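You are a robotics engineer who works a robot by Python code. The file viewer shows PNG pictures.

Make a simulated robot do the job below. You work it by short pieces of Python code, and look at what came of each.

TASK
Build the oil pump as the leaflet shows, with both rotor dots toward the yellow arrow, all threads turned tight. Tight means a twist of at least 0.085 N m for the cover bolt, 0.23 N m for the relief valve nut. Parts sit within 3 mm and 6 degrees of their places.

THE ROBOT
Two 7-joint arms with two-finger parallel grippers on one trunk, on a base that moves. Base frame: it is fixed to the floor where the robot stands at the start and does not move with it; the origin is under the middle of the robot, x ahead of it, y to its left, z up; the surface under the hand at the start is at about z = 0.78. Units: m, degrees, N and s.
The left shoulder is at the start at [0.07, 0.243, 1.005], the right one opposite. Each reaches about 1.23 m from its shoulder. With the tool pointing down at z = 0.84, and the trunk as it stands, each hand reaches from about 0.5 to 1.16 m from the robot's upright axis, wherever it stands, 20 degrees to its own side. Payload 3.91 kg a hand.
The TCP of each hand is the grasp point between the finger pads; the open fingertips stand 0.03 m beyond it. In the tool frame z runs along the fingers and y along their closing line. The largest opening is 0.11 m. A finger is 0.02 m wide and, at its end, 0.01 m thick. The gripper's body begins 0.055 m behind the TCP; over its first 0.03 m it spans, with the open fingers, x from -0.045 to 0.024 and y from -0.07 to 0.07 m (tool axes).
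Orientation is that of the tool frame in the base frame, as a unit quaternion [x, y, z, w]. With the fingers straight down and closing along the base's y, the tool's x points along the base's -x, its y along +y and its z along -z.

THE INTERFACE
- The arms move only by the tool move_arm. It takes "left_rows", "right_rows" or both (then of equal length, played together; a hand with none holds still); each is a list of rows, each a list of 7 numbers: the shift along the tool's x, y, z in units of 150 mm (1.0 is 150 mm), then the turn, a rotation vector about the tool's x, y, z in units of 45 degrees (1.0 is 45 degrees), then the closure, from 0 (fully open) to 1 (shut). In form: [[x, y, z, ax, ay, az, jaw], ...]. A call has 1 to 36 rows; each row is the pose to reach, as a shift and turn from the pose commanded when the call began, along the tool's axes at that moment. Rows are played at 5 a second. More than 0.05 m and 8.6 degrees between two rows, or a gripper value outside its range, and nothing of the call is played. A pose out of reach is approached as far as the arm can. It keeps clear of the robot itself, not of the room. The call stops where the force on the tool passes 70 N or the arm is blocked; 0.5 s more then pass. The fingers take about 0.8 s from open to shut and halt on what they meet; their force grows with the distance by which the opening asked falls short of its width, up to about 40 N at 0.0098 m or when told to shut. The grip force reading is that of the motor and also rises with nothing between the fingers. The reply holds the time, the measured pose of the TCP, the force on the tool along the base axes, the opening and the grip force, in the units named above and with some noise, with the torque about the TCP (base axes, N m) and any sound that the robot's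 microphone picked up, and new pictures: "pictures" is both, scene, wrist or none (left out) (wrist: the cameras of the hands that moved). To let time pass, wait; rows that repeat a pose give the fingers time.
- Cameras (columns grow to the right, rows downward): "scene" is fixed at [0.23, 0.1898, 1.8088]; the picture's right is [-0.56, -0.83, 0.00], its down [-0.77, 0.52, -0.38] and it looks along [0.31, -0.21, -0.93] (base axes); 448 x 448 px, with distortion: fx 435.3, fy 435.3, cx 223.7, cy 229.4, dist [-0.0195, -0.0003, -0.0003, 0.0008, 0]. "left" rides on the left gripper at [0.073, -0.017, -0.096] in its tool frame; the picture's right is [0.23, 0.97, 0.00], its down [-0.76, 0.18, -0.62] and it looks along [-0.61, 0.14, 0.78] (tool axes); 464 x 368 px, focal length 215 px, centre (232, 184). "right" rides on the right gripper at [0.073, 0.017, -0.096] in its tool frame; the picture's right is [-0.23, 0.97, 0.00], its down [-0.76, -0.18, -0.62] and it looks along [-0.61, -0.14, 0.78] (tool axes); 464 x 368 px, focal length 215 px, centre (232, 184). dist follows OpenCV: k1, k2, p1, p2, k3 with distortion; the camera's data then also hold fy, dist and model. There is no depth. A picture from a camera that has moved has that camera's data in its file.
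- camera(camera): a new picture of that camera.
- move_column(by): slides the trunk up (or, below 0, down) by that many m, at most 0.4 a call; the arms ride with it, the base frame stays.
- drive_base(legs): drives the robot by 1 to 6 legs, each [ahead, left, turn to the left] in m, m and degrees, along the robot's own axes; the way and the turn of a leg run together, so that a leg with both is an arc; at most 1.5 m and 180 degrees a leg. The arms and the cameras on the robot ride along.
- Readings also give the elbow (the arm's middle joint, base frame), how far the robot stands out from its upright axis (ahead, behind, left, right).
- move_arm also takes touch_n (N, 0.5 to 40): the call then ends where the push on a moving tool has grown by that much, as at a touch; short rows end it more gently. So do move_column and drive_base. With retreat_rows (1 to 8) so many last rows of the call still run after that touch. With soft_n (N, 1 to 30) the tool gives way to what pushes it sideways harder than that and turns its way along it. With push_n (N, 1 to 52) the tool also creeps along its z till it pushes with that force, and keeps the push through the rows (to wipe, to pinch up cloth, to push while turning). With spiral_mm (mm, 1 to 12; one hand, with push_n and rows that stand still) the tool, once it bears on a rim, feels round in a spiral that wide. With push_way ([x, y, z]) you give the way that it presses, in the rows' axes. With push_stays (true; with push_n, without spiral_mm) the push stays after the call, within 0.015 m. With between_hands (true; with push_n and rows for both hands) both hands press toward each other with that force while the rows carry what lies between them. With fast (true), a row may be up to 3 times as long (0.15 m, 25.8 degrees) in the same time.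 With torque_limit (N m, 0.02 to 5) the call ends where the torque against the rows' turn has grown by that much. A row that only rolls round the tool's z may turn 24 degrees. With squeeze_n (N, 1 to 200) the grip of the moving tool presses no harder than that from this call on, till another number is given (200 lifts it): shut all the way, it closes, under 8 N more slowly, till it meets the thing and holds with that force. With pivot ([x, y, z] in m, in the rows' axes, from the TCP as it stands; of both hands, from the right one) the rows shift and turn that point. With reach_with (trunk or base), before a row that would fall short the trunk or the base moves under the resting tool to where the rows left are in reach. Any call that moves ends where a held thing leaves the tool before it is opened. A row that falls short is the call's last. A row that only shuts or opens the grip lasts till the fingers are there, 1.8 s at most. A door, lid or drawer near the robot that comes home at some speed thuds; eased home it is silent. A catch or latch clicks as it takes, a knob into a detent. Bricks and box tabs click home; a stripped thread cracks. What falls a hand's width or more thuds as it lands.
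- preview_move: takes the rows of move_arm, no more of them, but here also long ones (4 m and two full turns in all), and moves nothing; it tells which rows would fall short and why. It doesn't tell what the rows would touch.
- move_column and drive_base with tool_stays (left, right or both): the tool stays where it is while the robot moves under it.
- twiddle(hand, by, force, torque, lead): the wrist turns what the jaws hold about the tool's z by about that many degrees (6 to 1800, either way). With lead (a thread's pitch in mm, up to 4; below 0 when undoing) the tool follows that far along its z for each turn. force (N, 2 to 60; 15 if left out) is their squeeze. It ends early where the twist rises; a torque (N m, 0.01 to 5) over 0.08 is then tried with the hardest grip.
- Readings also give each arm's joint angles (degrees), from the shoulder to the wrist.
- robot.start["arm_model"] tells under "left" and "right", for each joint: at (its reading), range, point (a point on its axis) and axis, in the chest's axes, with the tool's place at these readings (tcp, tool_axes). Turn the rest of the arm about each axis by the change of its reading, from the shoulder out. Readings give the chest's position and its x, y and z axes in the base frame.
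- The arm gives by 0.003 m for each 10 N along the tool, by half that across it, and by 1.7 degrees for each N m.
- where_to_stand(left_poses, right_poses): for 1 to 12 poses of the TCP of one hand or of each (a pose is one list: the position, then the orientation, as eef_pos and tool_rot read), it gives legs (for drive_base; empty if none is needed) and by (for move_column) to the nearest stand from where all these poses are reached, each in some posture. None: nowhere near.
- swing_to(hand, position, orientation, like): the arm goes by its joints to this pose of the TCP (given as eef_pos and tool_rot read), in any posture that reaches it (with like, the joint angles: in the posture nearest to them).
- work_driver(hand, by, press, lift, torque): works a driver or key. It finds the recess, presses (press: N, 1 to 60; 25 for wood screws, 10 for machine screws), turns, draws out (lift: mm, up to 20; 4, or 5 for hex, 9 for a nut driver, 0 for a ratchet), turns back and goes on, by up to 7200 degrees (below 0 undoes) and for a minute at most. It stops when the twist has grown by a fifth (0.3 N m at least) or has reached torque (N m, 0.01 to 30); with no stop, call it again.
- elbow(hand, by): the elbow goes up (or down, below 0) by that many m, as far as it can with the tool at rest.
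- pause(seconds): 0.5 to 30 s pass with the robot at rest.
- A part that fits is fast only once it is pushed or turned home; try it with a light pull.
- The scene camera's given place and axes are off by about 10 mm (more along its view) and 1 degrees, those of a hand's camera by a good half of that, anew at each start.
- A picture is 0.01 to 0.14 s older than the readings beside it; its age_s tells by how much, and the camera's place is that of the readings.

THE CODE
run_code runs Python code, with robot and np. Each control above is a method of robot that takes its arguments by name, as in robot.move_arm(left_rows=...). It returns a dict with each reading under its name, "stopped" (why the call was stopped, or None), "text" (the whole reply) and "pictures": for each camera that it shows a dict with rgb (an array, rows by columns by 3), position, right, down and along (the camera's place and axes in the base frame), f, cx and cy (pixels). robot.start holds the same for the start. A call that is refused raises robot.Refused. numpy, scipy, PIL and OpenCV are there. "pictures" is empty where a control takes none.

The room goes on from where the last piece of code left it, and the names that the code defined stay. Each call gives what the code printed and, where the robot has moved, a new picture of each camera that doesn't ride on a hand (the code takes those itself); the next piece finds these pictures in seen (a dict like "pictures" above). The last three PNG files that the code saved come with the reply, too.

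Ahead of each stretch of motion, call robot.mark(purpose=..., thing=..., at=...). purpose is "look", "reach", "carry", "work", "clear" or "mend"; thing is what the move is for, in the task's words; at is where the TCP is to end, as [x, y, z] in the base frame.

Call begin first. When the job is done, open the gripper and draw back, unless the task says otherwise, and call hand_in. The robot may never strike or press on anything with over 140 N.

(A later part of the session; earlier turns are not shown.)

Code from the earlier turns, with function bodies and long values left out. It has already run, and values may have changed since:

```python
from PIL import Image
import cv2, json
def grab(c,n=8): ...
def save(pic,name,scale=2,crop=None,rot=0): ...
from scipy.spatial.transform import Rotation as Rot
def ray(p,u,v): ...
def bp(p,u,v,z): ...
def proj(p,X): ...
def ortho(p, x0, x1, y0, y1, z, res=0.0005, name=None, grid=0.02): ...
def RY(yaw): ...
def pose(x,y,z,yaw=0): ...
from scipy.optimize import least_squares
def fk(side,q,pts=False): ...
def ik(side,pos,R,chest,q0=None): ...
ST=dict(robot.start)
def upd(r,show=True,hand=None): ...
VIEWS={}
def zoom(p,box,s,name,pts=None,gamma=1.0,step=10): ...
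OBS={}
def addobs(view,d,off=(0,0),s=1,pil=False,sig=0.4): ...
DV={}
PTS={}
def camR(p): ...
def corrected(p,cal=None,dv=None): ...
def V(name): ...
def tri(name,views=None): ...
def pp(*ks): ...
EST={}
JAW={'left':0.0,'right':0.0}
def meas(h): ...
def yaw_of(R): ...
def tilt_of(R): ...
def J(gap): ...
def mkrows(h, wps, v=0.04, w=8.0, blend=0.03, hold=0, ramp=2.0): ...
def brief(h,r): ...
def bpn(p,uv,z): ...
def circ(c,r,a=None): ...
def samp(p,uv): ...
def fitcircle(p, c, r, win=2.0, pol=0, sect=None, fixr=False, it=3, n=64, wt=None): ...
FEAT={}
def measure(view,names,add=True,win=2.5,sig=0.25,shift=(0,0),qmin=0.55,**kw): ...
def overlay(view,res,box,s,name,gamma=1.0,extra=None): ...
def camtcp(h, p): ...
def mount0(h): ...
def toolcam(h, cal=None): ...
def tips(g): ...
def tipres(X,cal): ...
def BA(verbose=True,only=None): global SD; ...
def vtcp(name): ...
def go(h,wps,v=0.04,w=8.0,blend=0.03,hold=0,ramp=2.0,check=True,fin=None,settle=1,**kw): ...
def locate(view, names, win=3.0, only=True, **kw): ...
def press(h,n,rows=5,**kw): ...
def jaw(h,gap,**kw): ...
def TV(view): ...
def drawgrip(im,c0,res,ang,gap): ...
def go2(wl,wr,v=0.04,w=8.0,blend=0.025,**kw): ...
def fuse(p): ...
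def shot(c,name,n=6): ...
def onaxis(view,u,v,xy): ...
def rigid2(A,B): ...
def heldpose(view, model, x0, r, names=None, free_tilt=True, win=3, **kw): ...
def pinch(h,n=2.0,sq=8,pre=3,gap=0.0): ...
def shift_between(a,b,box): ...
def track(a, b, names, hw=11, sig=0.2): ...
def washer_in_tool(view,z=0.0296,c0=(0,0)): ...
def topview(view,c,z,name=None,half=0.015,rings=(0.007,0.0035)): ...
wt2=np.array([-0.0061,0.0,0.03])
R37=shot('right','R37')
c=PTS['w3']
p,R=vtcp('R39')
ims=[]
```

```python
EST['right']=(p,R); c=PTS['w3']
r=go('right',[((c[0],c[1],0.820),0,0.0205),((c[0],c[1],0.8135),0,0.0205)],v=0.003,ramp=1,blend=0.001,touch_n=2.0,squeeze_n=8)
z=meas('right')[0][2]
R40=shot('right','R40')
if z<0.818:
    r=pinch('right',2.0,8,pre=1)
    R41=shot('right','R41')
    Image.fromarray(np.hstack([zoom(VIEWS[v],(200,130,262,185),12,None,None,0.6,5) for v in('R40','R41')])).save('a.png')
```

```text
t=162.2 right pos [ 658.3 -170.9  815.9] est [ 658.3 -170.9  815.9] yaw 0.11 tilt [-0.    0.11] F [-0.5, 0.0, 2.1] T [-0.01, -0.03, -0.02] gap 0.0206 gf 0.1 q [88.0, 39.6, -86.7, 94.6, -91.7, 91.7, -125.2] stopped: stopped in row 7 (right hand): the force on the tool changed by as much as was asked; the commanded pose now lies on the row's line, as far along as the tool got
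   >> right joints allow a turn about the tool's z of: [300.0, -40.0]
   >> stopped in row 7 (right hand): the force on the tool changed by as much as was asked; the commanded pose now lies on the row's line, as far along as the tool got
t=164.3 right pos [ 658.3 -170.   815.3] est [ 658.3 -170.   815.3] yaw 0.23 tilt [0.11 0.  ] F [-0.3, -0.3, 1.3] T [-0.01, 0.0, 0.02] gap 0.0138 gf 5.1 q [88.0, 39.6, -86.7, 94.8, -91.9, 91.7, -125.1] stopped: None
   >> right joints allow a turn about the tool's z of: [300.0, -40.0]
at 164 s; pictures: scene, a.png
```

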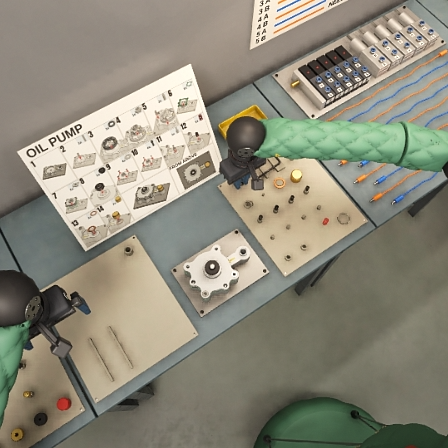

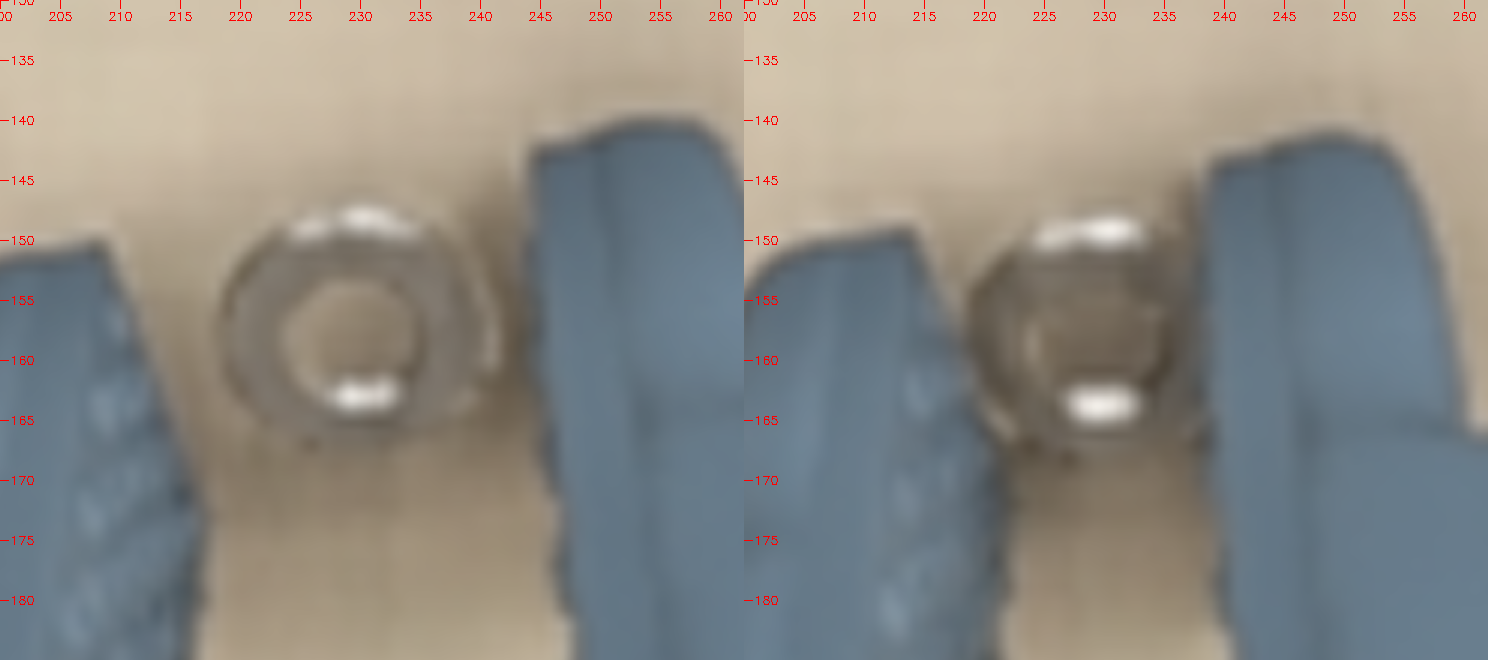

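```python
import inspect
print(EST, JAW)
print({k:np.round(np.array(v)*1000,1).tolist() for k,v in PTS.items()})
```

```text
{'left': (array([0.52, 0.36, 1.  ]), Rotation.from_matrix(array([[-1.,  0.,  0.],
                            [ 0.,  1.,  0.],
                            [ 0.,  0., -1.]]))), 'right': (array([ 0.6583, -0.17  ,  0.8153]), Rotation.from_matrix(array([[-1.   , -0.004,  0.002],
                            [-0.004,  1.   ,  0.   ],
                            [-0.002, -0.   , -1.   ]])))} {'left': 0.0, 'right': 1.0}
{'cBoss': [602.9, 299.7, 813.8], 'cDL': [611.1, 351.3, 800.9], 'cDN': [554.9, 302.4, 800.9], 'cFL': [647.4, 336.3, 800.9], 'cFR': [634.6, 257.1, 800.9], 'cNL': [572.1, 348.5, 800.9], 'cNR': [559.8, 269.4, 800.9], 'cu': [599.8, -255.3, 793.8], 'fsFL': [548.4, 100.5, 791.8], 'fsFR': [548.2, -81.4, 791.7], 'fsNL': [426.7, 100.6, 791.8], 'fsNR': [426.4, -80.9, 791.7], 'gDL': [462.8, 373.2, 794.4], 'gDN': [415.0, 316.3, 794.4], 'gFL': [500.5, 364.1, 794.4], 'gFR': [500.6, 284.3, 794.4], 'gNL': [425.0, 364.2, 794.4], 'gNR': [424.9, 284.4, 794.4], 'hDL': [487.3, 83.6, 819.1], 'hDN': [439.5, 26.7, 819.3], 'hFL': [525.6, 74.5, 819.3], 'hFR': [525.3, -5.3, 819.2], 'hNL': [449.4, 74.7, 819.2], 'hNR': [449.5, -5.3, 819.3], 'hShaft': [487.3, 31.3, 810.9], 'hValve': [487.7, -57.6, 826.3], 'iHub': [576.7, 194.9, 815.2], 'keyEnd': [642.7, -202.9, 795.3], 'nut': [591.5, -303.3, 805.2], 'seal': [466.9, -189.5, 800.9], 'shaftTop': [652.4, 169.4, 856.9], 'tL_FL': [687.0, 404.4, 784.7], 'tL_FR': [687.3, 134.6, 784.7], 'tL_NL': [387.9, 403.3, 784.6], 'tL_NR': [388.0, 135.2, 784.7], 'tR_FL': [686.5, -115.9, 784.7], 'tR_FR': [686.4, -384.3, 784.6], 'tR_NL': [387.7, -115.0, 784.6], 'tR_NR': [387.4, -384.1, 784.6], 'w1': [483.9, -333.2, 786.3], 'w2': [482.6, -282.7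, 786.3], 'w3': [657.0, -170.9, 786.3], '_finger': [9.4, 1.0, 30.0], 'hPocket': [487.2, 34.4, 819.2], 'iDot': [566.8, 182.6, 803.6], 'oDot': [476.6, 190.5, 803.9], 'oC': [447.4, 200.1, 803.9], 'sTop': [488.6, 31.0, 864.7], 'b1': [541.6, -150.3, 813.6], 'b2': [541.6, -200.3, 813.6], 'd1': [421.9, -150.1, 811.7], 'd2': [421.9, -199.6, 811.7], 'pegW1': [487.0, -150.3, 794.6], 'pegW4': [486.9, -299.8, 794.6], 'ringC': [426.1, -334.4, 788.6], 'spring': [444.7, -286.2, 806.3], 'b3': [541.8, -249.9, 813.6], 'b4': [541.9, -300.2, 813.6], 'piston': [642.4, -329.4, 821.5], 'pegW3': [486.9, -250.1, 794.6], 'iDot2': [487.6, 15.0, 828.7], 'oDot2': [487.6, 3.2, 828.7], 'kFR': [525.7, -5.7, 836.2], 'kFL': [525.9, 74.1, 836.1], 'kNL': [450.0, 74.6, 836.1], 'kNR': [450.2, -5.7, 836.1], 'kDL': [487.8, 83.4, 836.1], 'kDN': [439.9, 26.6, 836.1], 'kBoss': [488.0, 31.1, 849.0], 'dh1': [422.2, -150.1, 793.6], 'dh2': [422.2, -199.9, 793.6], 'pegS': [597.0, -200.3, 794.5], 'ringP': [596.7, -150.6, 790.8]}
at 164 s; pictures: none, as the robot has not moved
```

```python
EST['right']=(np.array([0.6575,-0.1705,0.8150]),RY(0))
k=PTS['kFR']
robot.mark(purpose='carry',thing='washer',at=[0.5259,-0.0057,0.8675])
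go('right',[((0.6575,-0.1705,0.830),0,None)],v=0.008,ramp=1)
go('right',[((0.652,-0.164,0.885),0,None),((0.5259,-0.0057,0.895),0,None),((0.5259,-0.0057,0.873),0,None)],v=0.035,hold=1)
shot('right','R42'); locate('R42',['kDL','kFL','fsFL','fsFR','kDN','hValve'])
zoom(V('R42'),(150,80,330,230),5,'a.png',proj(V('R42'),np.array([PTS['kFR'],PTS['kFL']])))
Image.fromarray(np.clip(VIEWS['R42']['rgb'],0,255).astype(np.uint8)).resize((928,736)).save('b.png')
```

```text
t=165.2 right pos [ 659.8 -170.3  830. ] est [ 657.5 -170.5  830. ] yaw 0.23 tilt [0.11 0.11] F [-0.5, -0.1, 0.2] T [-0.01, 0.0, -0.01] gap 0.0138 gf 4.5 q [88.7, 39.6, -86.2, 94.7, -91.2, 92.5, -125.2] stopped: None
   >> right joints allow a turn about the tool's z of: [300.0, -40.0]
t=167.6 right pos [524.5  -6.6 873.5] est [525.9  -5.7 873. ] yaw -0.00 tilt [0.23 0.11] F [-0.2, 0.0, 0.5] T [0.0, -0.01, 0.03] gap 0.0138 gf 4.7 q [90.9, 30.7, -84.6, 108.8, -88.0, 94.9, -102.1] stopped: None
   >> right joints allow a turn about the tool's z of: [270.0, -60.0]
kDL       c [487.82  83.34 836.09] r 4.48 dpx [-0.15  0.1 ] q 0.89 mad 0.12 
kFL       c [525.71  74.39 836.22] r 3.43 dpx [ 0.25 -0.16] q 0.78 mad 0.17 
fsFL      c [549.83 100.22 791.74] r 3.36 dpx [-0.55  1.63] q 0.33 mad 0.19 REJ
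fsFR      c [548.23 -81.33 791.71] r 4.55 dpx [0.11 0.  ] q 0.55 mad 0.30 REJ
kDN none
hValve    c [487.37 -57.38 826.27] r 6.95 dpx [ 0.02 -0.51] q 0.69 mad 0.16 
cost obs 163.0 (n 1064) extra 23.3 prior 58.9
scene [ 1.78 -9.17  0.96 -0.21  0.77 -0.26] +- [2.44 2.84 0.91 0.15 0.13 0.05]
left [-6.75 -0.87 -6.23 -0.55 -0.4  -0.03] +- [0.19 0.37 0.49 0.07 0.05 0.04]
right [ 1.47 -4.62  7.13 -0.3  -0.06  0.38] +- [0.14 0.34 0.47 0.05 0.04 0.04]
R42 3 rms 0.27 worst kFL [-0.28  0.07] [ 0.67 -0.33  0.85 -0.02 -0.02  0.04]
vision tcp [524.7   -6.76 873.64] yaw 0.10 tilt [0.2  0.11]  minus est [-1.2  -1.06  0.64]
at 168 s; pictures: scene, a.png, b.png
```

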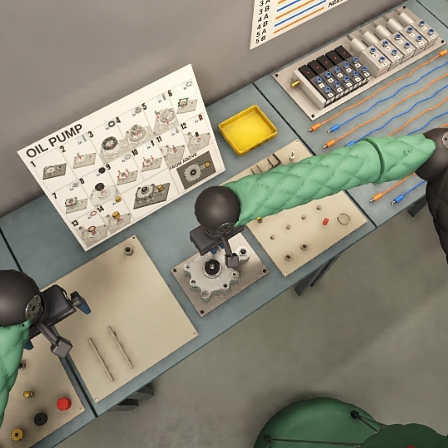

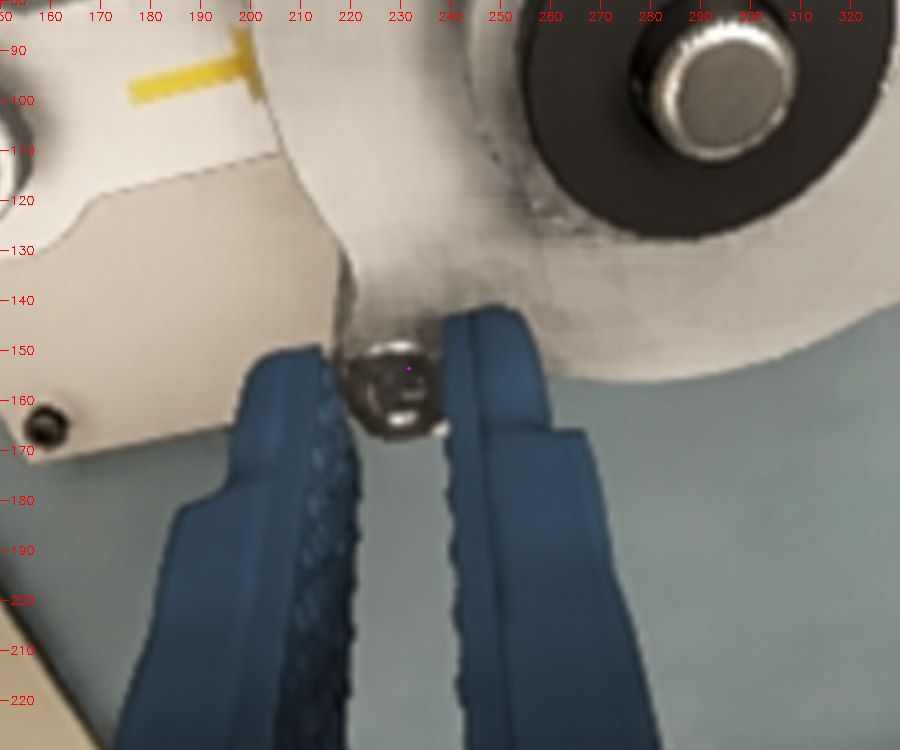

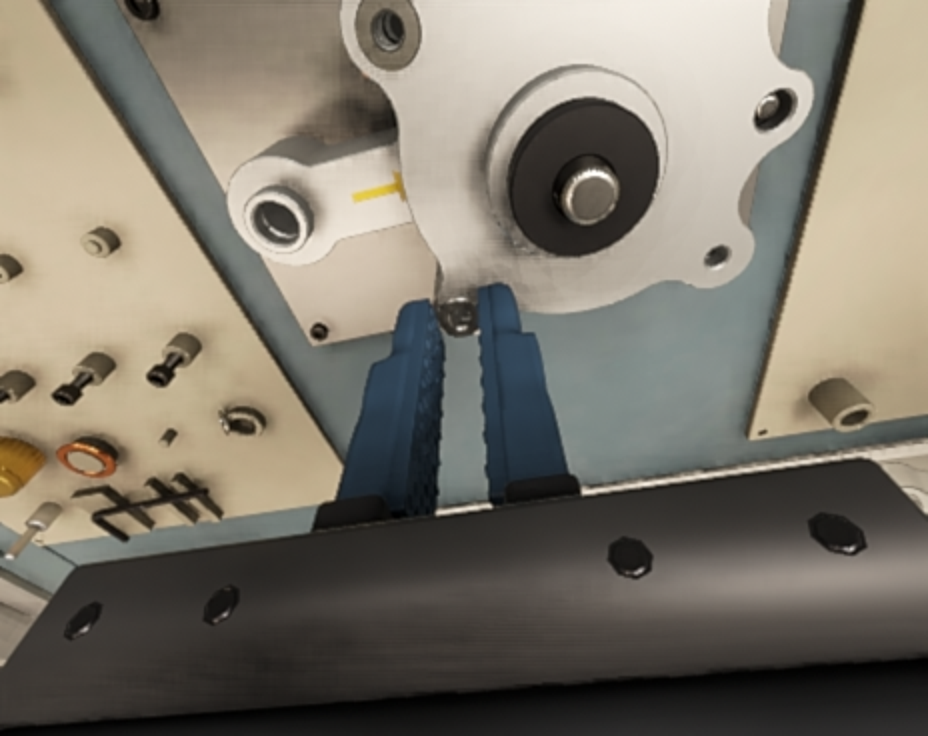

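```python
EST['right']=vtcp('R42')
go('right',[((0.5259,-0.0057,0.8705),0,None),((0.5259,-0.0057,0.8645),0,None)],v=0.002,ramp=0,touch_n=1.5)
shot('right','R43'); locate('R43',['kDL','kFL','fsFR','hValve'])
p,R=vtcp('R43'); print(np.round((p+R.apply([0.0002,0,0.0298]))*1e3,2))
zoom(V('R43'),(200,130,260,190),12,'a.png',proj(V('R43'),np.array([PTS['kFR'],PTS['kFL']])),gamma=0.6)
```

```text
t=169.2 right pos [526.8  -5.  867.8] est [526.8  -5.  867.8] yaw -0.00 tilt [0.11 0.11] F [0.1, -0.1, 2.5] T [-0.03, 0.05, -0.03] gap 0.0138 gf 4.8 q [90.6, 30.6, -84.9, 108.4, -88.4, 94.7, -102.3] stopped: stopped in row 5 (right hand): the force on the tool changed by as much as was asked; the commanded pose now lies on the row's line, as far along as the tool got
   >> right joints allow a turn about the tool's z of: [270.0, -60.0]
   >> stopped in row 5 (right hand): the force on the tool changed by as much as was asked; the commanded pose now lies on the row's line, as far along as the tool got
kDL       c [487.88  83.39 836.06] r 4.48 dpx [-0.07  0.12] q 0.83 mad 0.10 
kFL       c [525.82  74.36 836.22] r 3.40 dpx [ 0.11 -0.03] q 0.78 mad 0.10 
fsFR      c [548.4  -81.59 791.7 ] r 4.61 dpx [-0.06  0.25] q 0.56 mad 0.28 
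hValve    c [487.54 -57.49 826.28] r 6.92 dpx [-0.01 -0.17] q 0.72 mad 0.12 
cost obs 163.7 (n 1072) extra 23.6 prior 59.5
scene [ 1.76 -9.13  0.95 -0.21  0.77 -0.26] +- [2.43 2.84 0.91 0.15 0.13 0.05]
left [-6.74 -0.89 -6.23 -0.56 -0.4  -0.03] +- [0.18 0.37 0.49 0.07 0.05 0.04]
right [ 1.46 -4.6   7.12 -0.29 -0.06  0.38] +- [0.13 0.34 0.47 0.05 0.04 0.03]
R43 4 rms 0.16 worst hValve [-0.04  0.23] [-0.1  -0.27  0.57 -0.    0.01  0.03]
vision tcp [526.52  -5.51 867.55] yaw 0.09 tilt [0.08 0.09]  minus est [-0.28 -0.51 -0.25]
[526.36  -5.46 837.75]
at 169 s; pictures: scene, a.png
```

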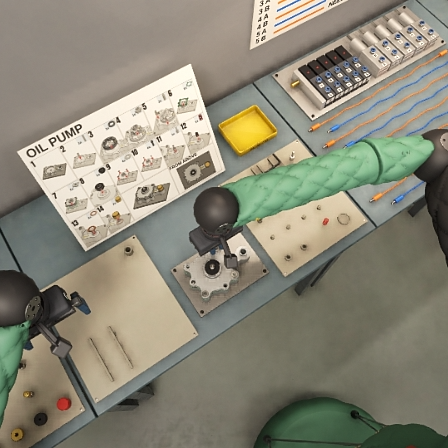

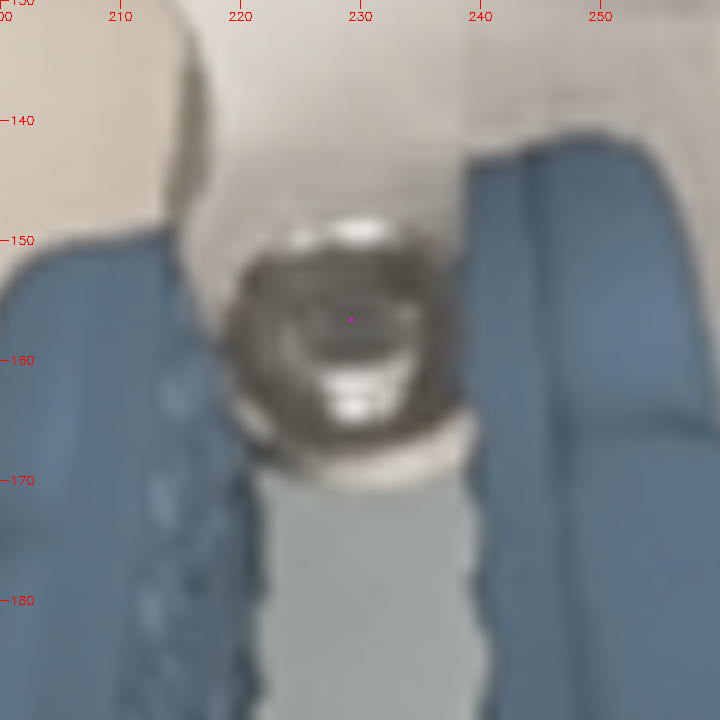

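```python
c=np.array([0.5955,-0.157,0.790])
cand=[]
for n,v in VIEWS.items():
    if v['cam']=='scene': continue
    p=V(n); uv=proj(p,c)[0]; d=np.linalg.norm(p['position']-c); zc=(c-p['position'])@p['along']
    if zc>0 and 5<uv[0]<459 and 5<uv[1]<240: cand.append((round(zc*1e3),n,np.round(uv),np.round((p['position']-c)*1e3), n in DV))
cand.sort(key=lambda a:a[0])
for a in cand: print(a)
```

```text
(94, 'R40', array([226.,  40.]), array([ -9.,   4., 113.]), False)
(95, 'R41', array([225.,  42.]), array([-10.,   5., 113.]), False)
(106, 'R39', array([230.,  42.]), array([-11.,   4., 127.]), True)
(187, 'R25', array([459., 220.]), array([-182., -159.,  127.]), True)
(188, 'R10', array([418., 220.]), array([-216.,   17.,  126.]), True)
(195, 'R28', array([448., 214.]), array([-185., -159.,  133.]), False)
(206, 'R9', array([403., 201.]), array([-217.,   16.,  150.]), True)
(213, 'L21', array([ 22., 190.]), array([-183.,  171.,  160.]), False)
(216, 'L16', array([ 32., 180.]), array([-182.,  160.,  169.]), True)
(227, 'L20', array([ 35., 179.]), array([-183.,  172.,  179.]), True)
(230, 'L26', array([ 45., 180.]), array([-183.,  164.,  179.]), True)
(230, 'L27', array([ 45., 180.]), array([-184.,  164.,  179.]), True)
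(234, 'L7', array([ 49., 178.]), array([-183.,  163.,  186.]), True)
(234, 'L8', array([ 48., 178.]), array([-183.,  163.,  185.]), True)
(239, 'R43', array([112., 214.]), array([-141.,  169.,  165.]), True)
(244, 'R42', array([116., 211.]), array([-143.,  168.,  171.]), True)
(245, 'L25', array([ 57., 170.]), array([-184.,  164.,  199.]), True)
(252, 'L6', array([ 62., 166.]), array([-185.,  164.,  207.]), True)
(256, 'L22', array([ 56., 162.]), array([-185.,  173.,  215.]), True)
(261, 'R16', array([390., 239.]), array([-139.,  255.,  160.]), True)
(261, 'R17', array([391., 239.]), array([-139.,  255.,  159.]), True)
(265, 'L28', array([ 70., 158.]), array([-184.,  163.,  224.]), True)
(266, 'L15', array([ 70., 150.]), array([-184.,  161.,  231.]), True)
(272, 'R15', array([384., 232.]), array([-139.,  256.,  173.]), True)
(273, 'R18', array([384., 230.]), array([-138.,  255.,  176.]), True)
(278, 'R23', array([109., 232.]), array([-179.,  207.,  178.]), True)
(278, 'R24', array([109., 231.]), array([-180.,  206.,  178.]), True)
(293, 'R19', array([277., 191.]), array([-200.,  -14.,  222.]), True)
(299, 'L5', array([ 88., 140.]), array([-183.,  162.,  271.]), True)
(304, 'R22', array([118., 214.]), array([-181.,  206.,  212.]), True)
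(339, 'R2', array([255., 210.]), array([-246.,   23.,  239.]), True)
(398, 'R1', array([332., 109.]), array([-183., -149.,  396.]), True)
at 169 s; pictures: none, as the robot has not moved
```

```python
def crops(views,c,half=0.02,size=400,name='a.png',pts=None,gamma=0.8,cols=3):
    ims=[]
    for n in views:
        p=V(n); uv=proj(p,c)[0]; zc=(c-p['position'])@p['along']; hw=half/zc*p['f']
        o=zoom(p,(uv[0]-hw,uv[1]-hw,uv[0]+hw,uv[1]+hw),size/(2*hw),None,None if pts is None else proj(p,pts),gamma)
        o=cv2.resize(o,(size,size)); cv2.putText(o,n,(size-60,size-10),0,0.6,(255,255,0),2); ims.append(o)
    while len(ims)%cols: ims.append(np.zeros_like(ims[0]))
    Image.fromarray(np.vstack([np.hstack(ims[i:i+cols]) for i in range(0,len(ims),cols)])).save(name)
crops(['R40','R39','R10','R9','R25','L16','R43','R16','R19'],c,0.02,400)
```

```text
at 169 s; pictures: a.png
```

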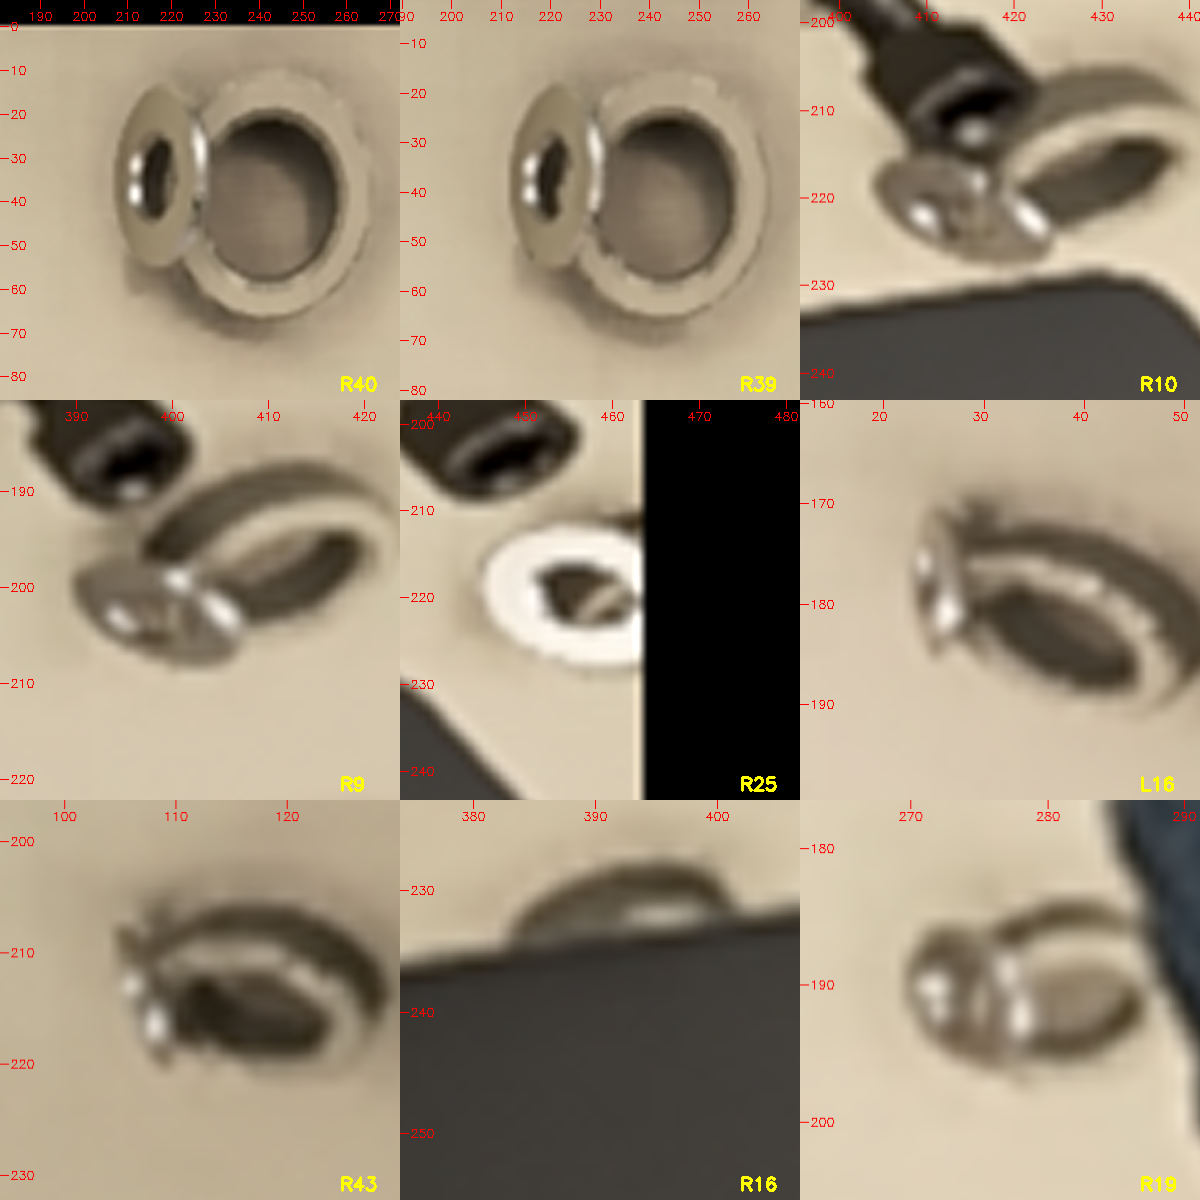

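```python
def tile2px(n,c,half,size,tx,ty):
    p=V(n); uv=proj(p,c)[0]; zc=(c-p['position'])@p['along']; hw=half/zc*p['f']
    return np.array([uv[0]-hw+tx*2*hw/size, uv[1]-hw+ty*2*hw/size])
O={'R39':[(153,84),(155,267),(111,178),(120,120),(122,232),(137,257),(135,95),(185,245)],
   'R10':[(73,183),(252,240),(130,153),(205,262),(140,250),(95,220),(232,200)],
   'R9':[(73,185),(243,245),(125,153),(200,265),(130,250),(90,215),(225,200)],
   'R25':[(81,190),(180,124),(200,265),(110,145),(115,237),(150,258)],
   'R43':[(117,130),(168,265),(122,190),(140,235)],
   'L16':[(118,160),(138,255),(122,205),(135,112)]}
OP={n:np.array([tile2px(n,c,0.02,400,*t) for t in ts]) for n,ts in O.items()}
from scipy.spatial import ConvexHull
def wmodel(x,r=0.007,th=0.0013,n=72):
    R=Rot.from_euler('xz',[x[3],x[4]],degrees=True); a=np.linspace(0,2*np.pi,n,endpoint=False)
    P=np.vstack([np.stack([r*np.cos(a),r*np.sin(a),0*a+s*th/2],-1) for s in(1,-1)])
    return R.apply(P)+x[:3]*1e-3
def sres(x):
    out=[]
    for n,pts in OP.items():
        U=proj(V(n),wmodel(x)); eq=ConvexHull(U).equations
        out+=list((pts@eq[:,:2].T+eq[:,2]).max(1))
    return np.array(out)
s=least_squares(sres,[595,-161,790,50,0],loss='soft_l1',f_scale=0.5); print(np.round(s.x,2),np.round(s.fun,1)); W4=s.x
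print('lowest z',wmodel(W4)[:,2].min(),'highest',wmodel(W4)[:,2].max())
f=fitcircle(V('R39'),PTS['ringP'],0.0095,win=3,sect=[(-30,210)]); print(f['c'],f['r'],f['q'])
f=fitcircle(V('R39'),PTS['ringP'],0.007,win=3,sect=[(-30,210)]); print(f['c'],f['r'],f['q'])
crops(['R39','R10','R9','R25','L16','R43'],c,0.02,400,pts=wmodel(W4,n=24))
```

```text
[ 592.47 -160.34  791.15   49.6   -24.58] [ 0.3  1.7 -0.   0.3 -0.1  0.7  0.3 -0.5  0.1  0.2  1.  -0.7 -0.4 -0.6  0.5  0.4  0.   0.8 -0.3 -0.2 -0.7 -0.2  0.4  0.1  0.3 -0.4  0.1  0.5 -0.1  0.3  0.6  0.6 -0.   0.7 -0.1 -0.6]
lowest z 0.785397083239485 highest 0.7969012538834526
[ 0.597  -0.1509  0.7907] 0.010094204775616322 0.7857142857142857
[ 0.5968 -0.1506  0.7907] 0.007284103554387154 0.7380952380952381
at 169 s; pictures: a.png
```

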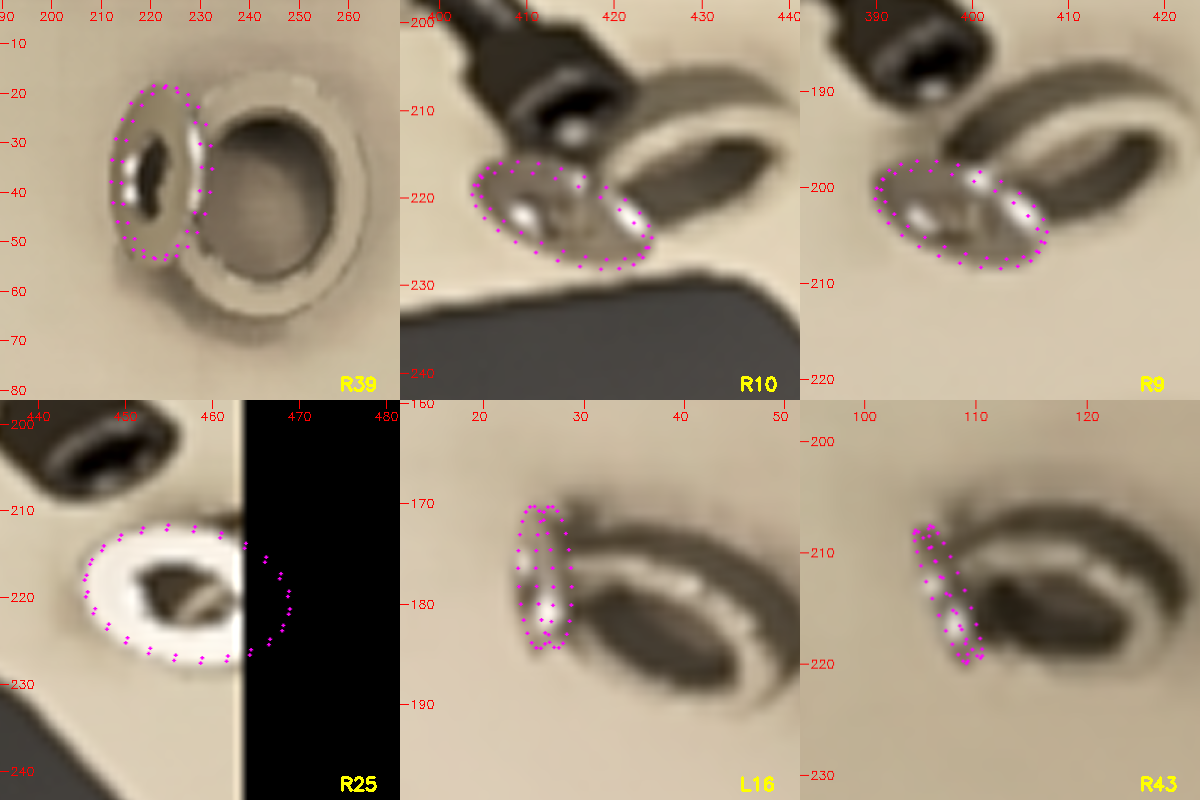

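```python
def Rtilt(az,th):
    hh=np.array([np.cos(np.radians(az)),np.sin(np.radians(az)),0]); zz=np.array([0,0,1.]); th=np.radians(th)
    X=hh*np.cos(th)+zz*np.sin(th); Z=hh*np.sin(th)-zz*np.cos(th); Y=np.cross(Z,X)
    return Rot.from_matrix(np.stack([X,Y,Z],1))
RW=Rtilt(65.6,38); Wc=np.array([0.5925,-0.1603,0.7908])
G=Wc-RW.apply([-0.003,0,0.0293]); PG=G-RW.apply([0,0,0.010]); print(G,PG,yaw_of(Rtilt(65.6,0)))
EST['right']=vtcp('R43')
p0=EST['right'][0]
Rm=Rtilt(65.6+25,22)
wps=[(p0+[0,0,0.03],0,None),((0.565,-0.16,0.895),Rm,None),(PG-RW.apply([0,0,0.03]),RW,None),(PG,RW,None)]
JAWsave=JAW['right']; JAW['right']=J(0.022)
rows,end,j=mkrows('right',wps,v=0.035,w=8,hold=1); JAW['right']=JAWsave
print(len(rows)); print(robot.preview_move(right_rows=rows)['text'])
```

```text
[ 0.586  -0.1746  0.8157] [ 0.5835 -0.1802  0.8236] -114.4
20
every row is in reach
at 169 s; pictures: scene
```

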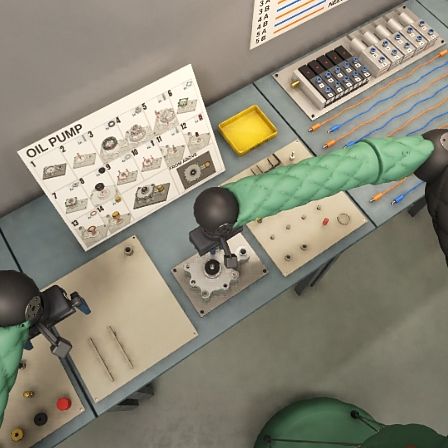

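```python
robot.mark(purpose='clear',thing='washer',at=list(map(float,p0+[0,0,0.03])))
jaw('right',0.022)
robot.mark(purpose='reach',thing='washer',at=list(map(float,G)))
go('right',wps,v=0.035,w=8,hold=1)
shot('right','R44')
print(ST['right_elbow'] if 'right_elbow' in ST else [k for k in ST])
pts=np.vstack([wmodel(W4,n=24),circ(PTS['ringP'],0.0101)[::2],np.array([PTS[k] for k in ['pegS','b1','b2','b3','cu','tR_FL','keyEnd','pegW1']])])
zoom(V('R44'),(0,0,464,260),2.4,'b.png',proj(V('R44'),pts))
zoom(V('R44'),(195,110,265,190),11,'a.png',proj(V('R44'),pts))
```

```text
t=170.2 right pos [527.   -5.1 867.8] est [526.5  -5.5 867.5] yaw 0.00 tilt [0.   0.11] F [0.2, 0.6, 2.2] T [0.05, -0.02, 0.01] gap 0.0225 gf 0.4 q [90.6, 30.5, -84.9, 108.3, -88.3, 94.8, -102.3] stopped: None
   >> right joints allow a turn about the tool's z of: [270.0, -60.0]
t=175.1 right pos [ 583.6 -179.1  823.5] est [ 583.5 -180.2  823.6] yaw -114.34 tilt [14.41 31.9 ] F [-0.1, -0.1, 0.8] T [0.0, 0.01, 0.02] gap 0.0228 gf 0.0 q [78.3, 56.6, -78.7, 112.8, -88.1, 56.5, -12.4] stopped: None
   >> right joints allow a turn about the tool's z of: [180.0, -150.0]
[0.2142, -0.6764, 0.9503]
at 175 s; pictures: scene, b.png, a.png
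```

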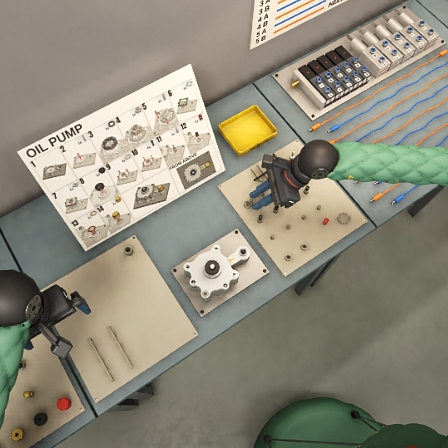

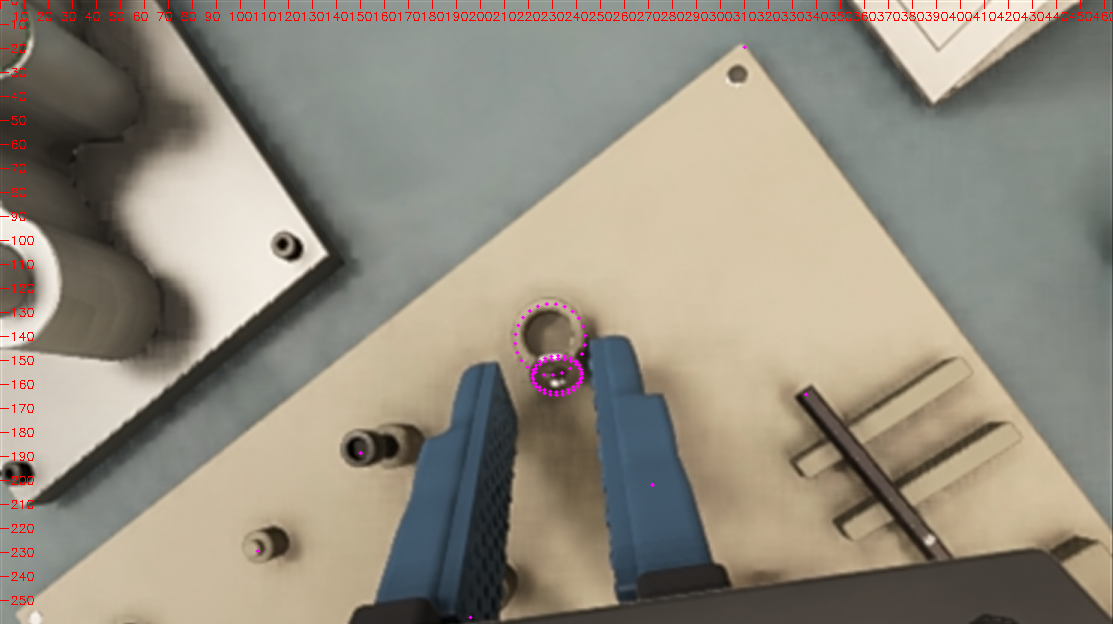

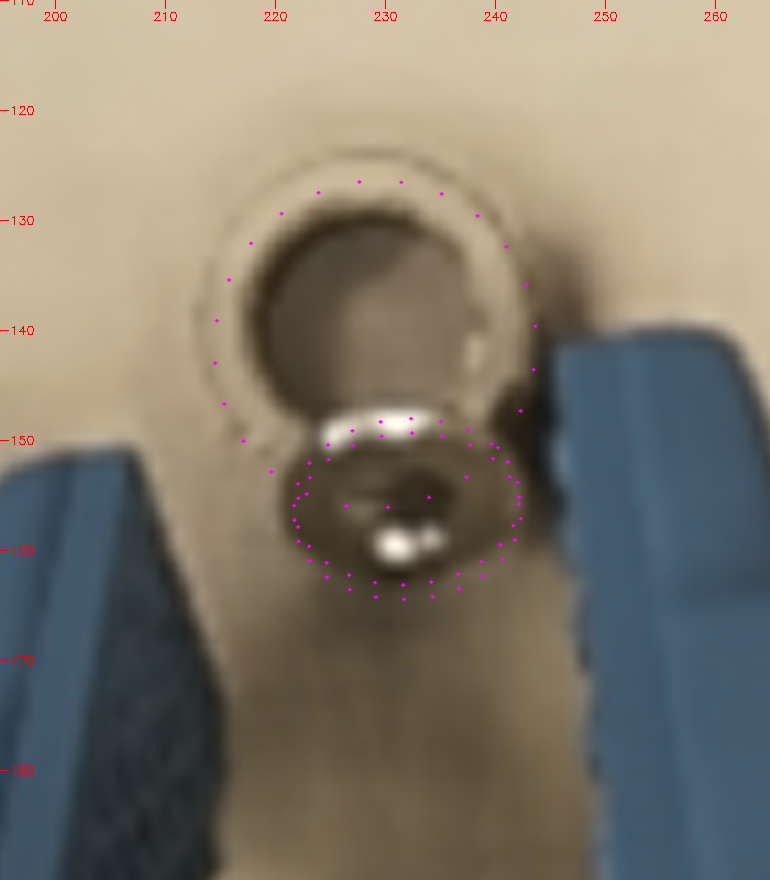

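```python
FEAT['ringP']={'r':0.0073,'pol':1,'sect':[(-60,190)]}
addobs('R44',{'tR_FL':(742,43),'pegW1':(257,546),'b1':(358,447),'fsFR':(283,244)},(0,0),2.4,sig=0.5)
BA(only=['R44'])
res=locate('R44',['ringP','fsFR','fsNR'],win=2)
ims=[]
for k in ['tR_FL','pegW1','b1','fsFR','fsNR','keyEnd']:
    uv=proj(V('R44'),PTS[k])[0]; ims.append(zoom(V('R44'),(uv[0]-12,uv[1]-12,uv[0]+12,uv[1]+12),14,None,uv,step=5)[:330,:330])
Image.fromarray(np.vstack([np.hstack(ims[:3]),np.hstack(ims[3:])])).save('b.png')
OP['R44']=np.array([(280,497),(525,490),(400,585),(400,410),(320,560),(490,555),(320,428),(480,432)])/11+[195,110]
s=least_squares(sres,W4,loss='soft_l1',f_scale=0.5); print(np.round(s.x,2),np.round(s.fun,1)); W4=s.x
print('lowest z',wmodel(W4)[:,2].min(),'highest',wmodel(W4)[:,2].max()); pp('ringP')
pts=np.vstack([wmodel(W4,n=24),circ(PTS['ringP'],0.0101)[::2]])
zoom(V('R44'),(195,110,265,190),11,'a.png',proj(V('R44'),pts),gamma=0.6)
p,R=vtcp('R44'); print('washer in tool',np.round(R.inv().apply(W4[:3]*1e-3-p)*1e3,2))
```

```text
cost obs 166.6 (n 1080) extra 24.2 prior 60.6
scene [ 1.89 -9.06  0.82 -0.2   0.76 -0.26] +- [2.42 2.82 0.9  0.15 0.13 0.05]
left [-6.75 -0.7  -6.48 -0.56 -0.39 -0.03] +- [0.18 0.35 0.46 0.07 0.05 0.04]
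right [ 1.44 -4.4   6.87 -0.29 -0.05  0.38] +- [0.13 0.32 0.44 0.05 0.04 0.03]
R44 4 rms 0.72 worst fsFR [1.29 0.35] [-0.1  -1.   -0.11 -0.04 -0.    0.01]
ringP     c [ 596.6  -149.73  791.04] r 7.15 dpx [-0.63 -0.82] q 0.59 mad 0.32 
fsFR      c [548.18 -81.73 791.88] r 4.01 dpx [0.18 0.29] q 0.69 mad 0.21 
fsNR      c [427.08 -81.72 791.86] r 3.81 dpx [1.14 0.34] q 0.59 mad 0.09 
cost obs 167.9 (n 1084) extra 24.4 prior 62.5
scene [ 2.01 -9.1   0.75 -0.2   0.76 -0.25] +- [2.41 2.8  0.89 0.15 0.13 0.05]
left [-6.72 -0.75 -6.45 -0.56 -0.41 -0.03] +- [0.18 0.35 0.46 0.07 0.05 0.04]
right [ 1.55 -4.49  6.86 -0.31 -0.09  0.38] +- [0.13 0.32 0.44 0.05 0.04 0.03]
R44 6 rms 0.38 worst b1 [0.45 0.54] [-0.03 -1.06  0.83  0.02  0.07 -0.06]
vision tcp [ 583.34 -179.83  824.27] yaw -114.46 tilt [14.37 31.95]  minus est [-0.14  0.35  0.66]
[ 592.39 -160.24  791.39   50.85  -26.02] [ 0.3  1.7 -0.3  0.2 -0.5  0.5  0.3  0.1  0.1  0.3  0.8 -0.8 -0.4 -0.6  0.4  0.4  0.1  0.6 -0.4 -0.2 -0.6 -0.2  0.4 -0.1  0.3 -0.5  0.2  0.5  0.   0.4  0.8  0.7  0.2  0.7 -0.1 -0.5  0.6  1.2  0.4
 -0.6  0.1  0.6  0.  -0.3]
lowest z 0.785554912052944 highest 0.7972329874010989
ringP [ 596.6 -150.1  791.7] [0.3 0.2 0.8]
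washer in tool [-3.02  0.23 39.21]
at 175 s; pictures: b.png, a.png
```

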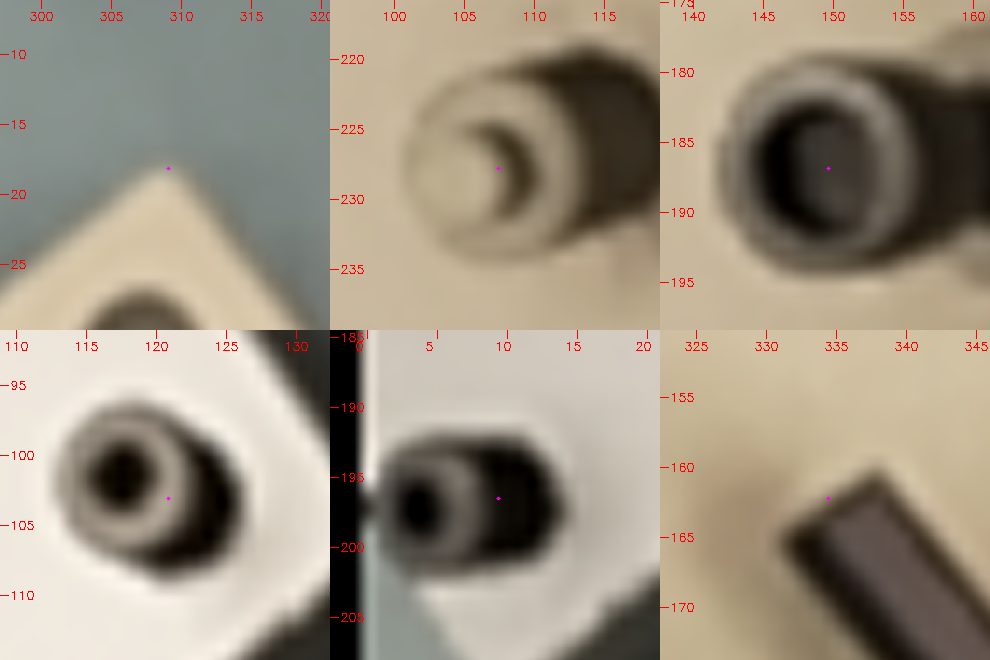

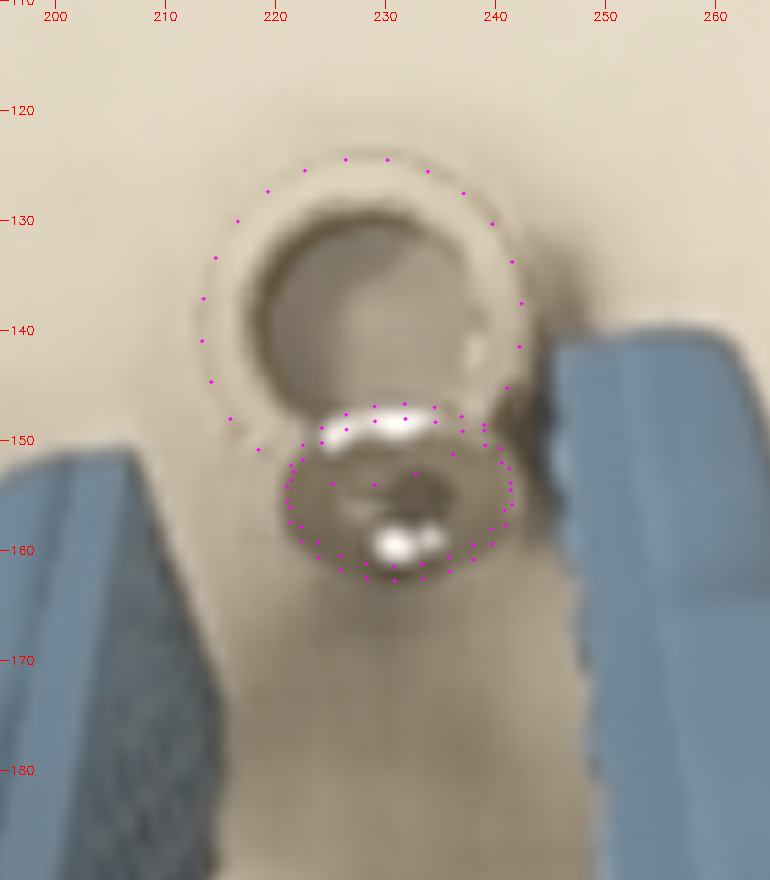

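```python
for k in ('fsFR','fsNR'): OBS[('R44',k)]=OBS[('R44',k)][:2]+(1.5,)
EST['right']=vtcp('R44'); p,R=EST['right']
go('right',[(p+R.apply([0,0.0003,0.0103]),R,None)],v=0.004,ramp=1,touch_n=1.5,hold=1)
shot('right','R45'); track('R44','R45',['tR_FL','pegW1','b1','fsFR'],hw=12,sig=0.4); BA(False); locate('R45',['ringP'],win=2)
p,R=vtcp('R45'); print('washer in tool',np.round(R.inv().apply(W4[:3]*1e-3-p)*1e3,2))
zoom(V('R45'),(195,120,265,190),12,'a.png',proj(V('R45'),pts),gamma=0.6)
```

```text
t=176.3 right pos [ 585.4 -174.8  816. ] est [ 586.2 -174.2  816.1] yaw -114.34 tilt [14.41 31.9 ] F [0.4, 0.6, -0.5] T [0.01, 0.0, 0.03] gap 0.0228 gf 0.1 q [77.9, 56.0, -78.9, 112.5, -88.7, 56.1, -12.2] stopped: None
   >> right joints allow a turn about the tool's z of: [180.0, -150.0]
fsFR lost
ringP     c [ 596.54 -150.3   791.59] r 7.47 dpx [0.04 0.01] q 0.86 mad 0.13 
cost obs 168.9 (n 1092) extra 24.4 prior 61.1
scene [ 1.75 -9.34  0.71 -0.21  0.77 -0.26] +- [2.43 2.82 0.89 0.15 0.13 0.05]
left [-6.74 -0.65 -6.53 -0.56 -0.4  -0.03] +- [0.18 0.34 0.44 0.07 0.05 0.04]
right [ 1.5  -4.36  6.78 -0.29 -0.07  0.37] +- [0.13 0.3  0.43 0.05 0.04 0.03]
R45 4 rms 3.09 worst pegW1 [6.16 0.42] [-0.09 -0.34  0.3  -0.   -0.01  0.04]
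vision tcp [ 585.45 -174.52  816.7 ] yaw -114.26 tilt [14.42 32.01]  minus est [-0.74 -0.31  0.58]
washer in tool [-2.96  0.46 29.73]
at 176 s; pictures: scene, a.png
```

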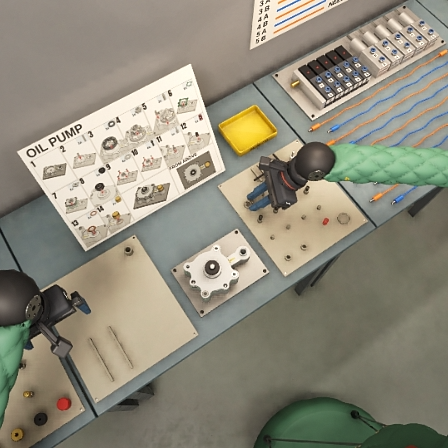

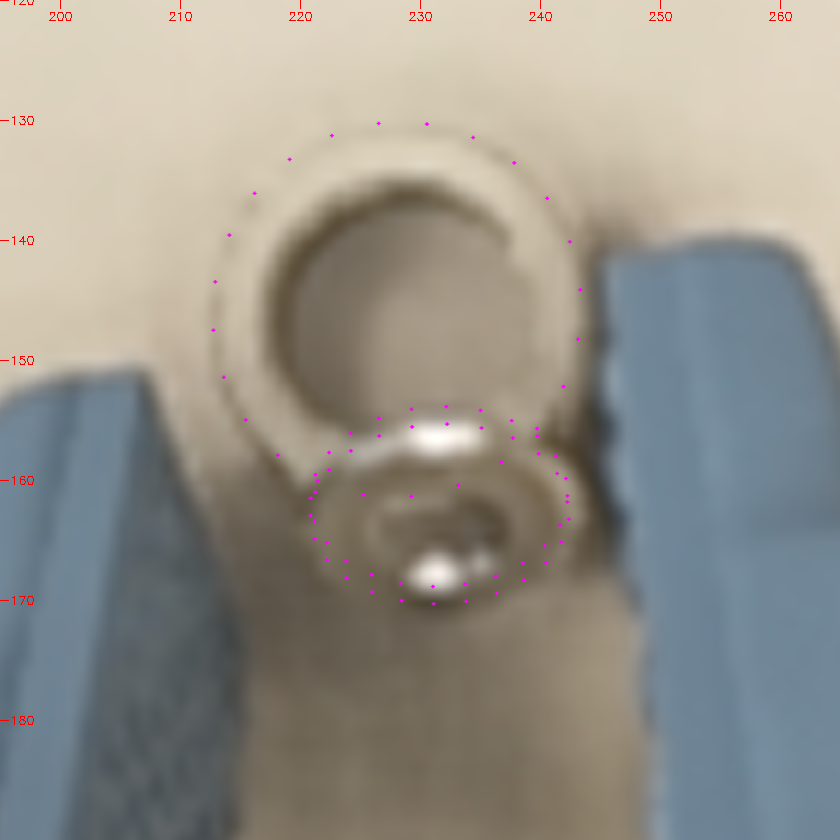

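```python
OBS.pop(('R45','pegW1'),None)
EST['right']=vtcp('R45'); p,R=EST['right']
go('right',[(p+R.apply([0,0.0005,0.0006]),R,None)],v=0.004,ramp=0,fin=0.0,squeeze_n=8)
shot('right','R46')
zoom(V('R46'),(195,120,265,190),12,'a.png',None,gamma=0.6)
```

```text
t=177.8 right pos [ 585.7 -175.   815.8] est [ 586.1 -174.4  816.2] yaw -114.18 tilt [14.41 32.17] F [-3.7, -1.3, 3.6] T [0.03, 0.13, 0.04] gap 0.014 gf 10.9 q [77.7, 56.0, -78.8, 112.4, -88.6, 55.9, -12.4] stopped: None
   >> right joints allow a turn about the tool's z of: [180.0, -150.0]
at 178 s; pictures: scene, a.png
```

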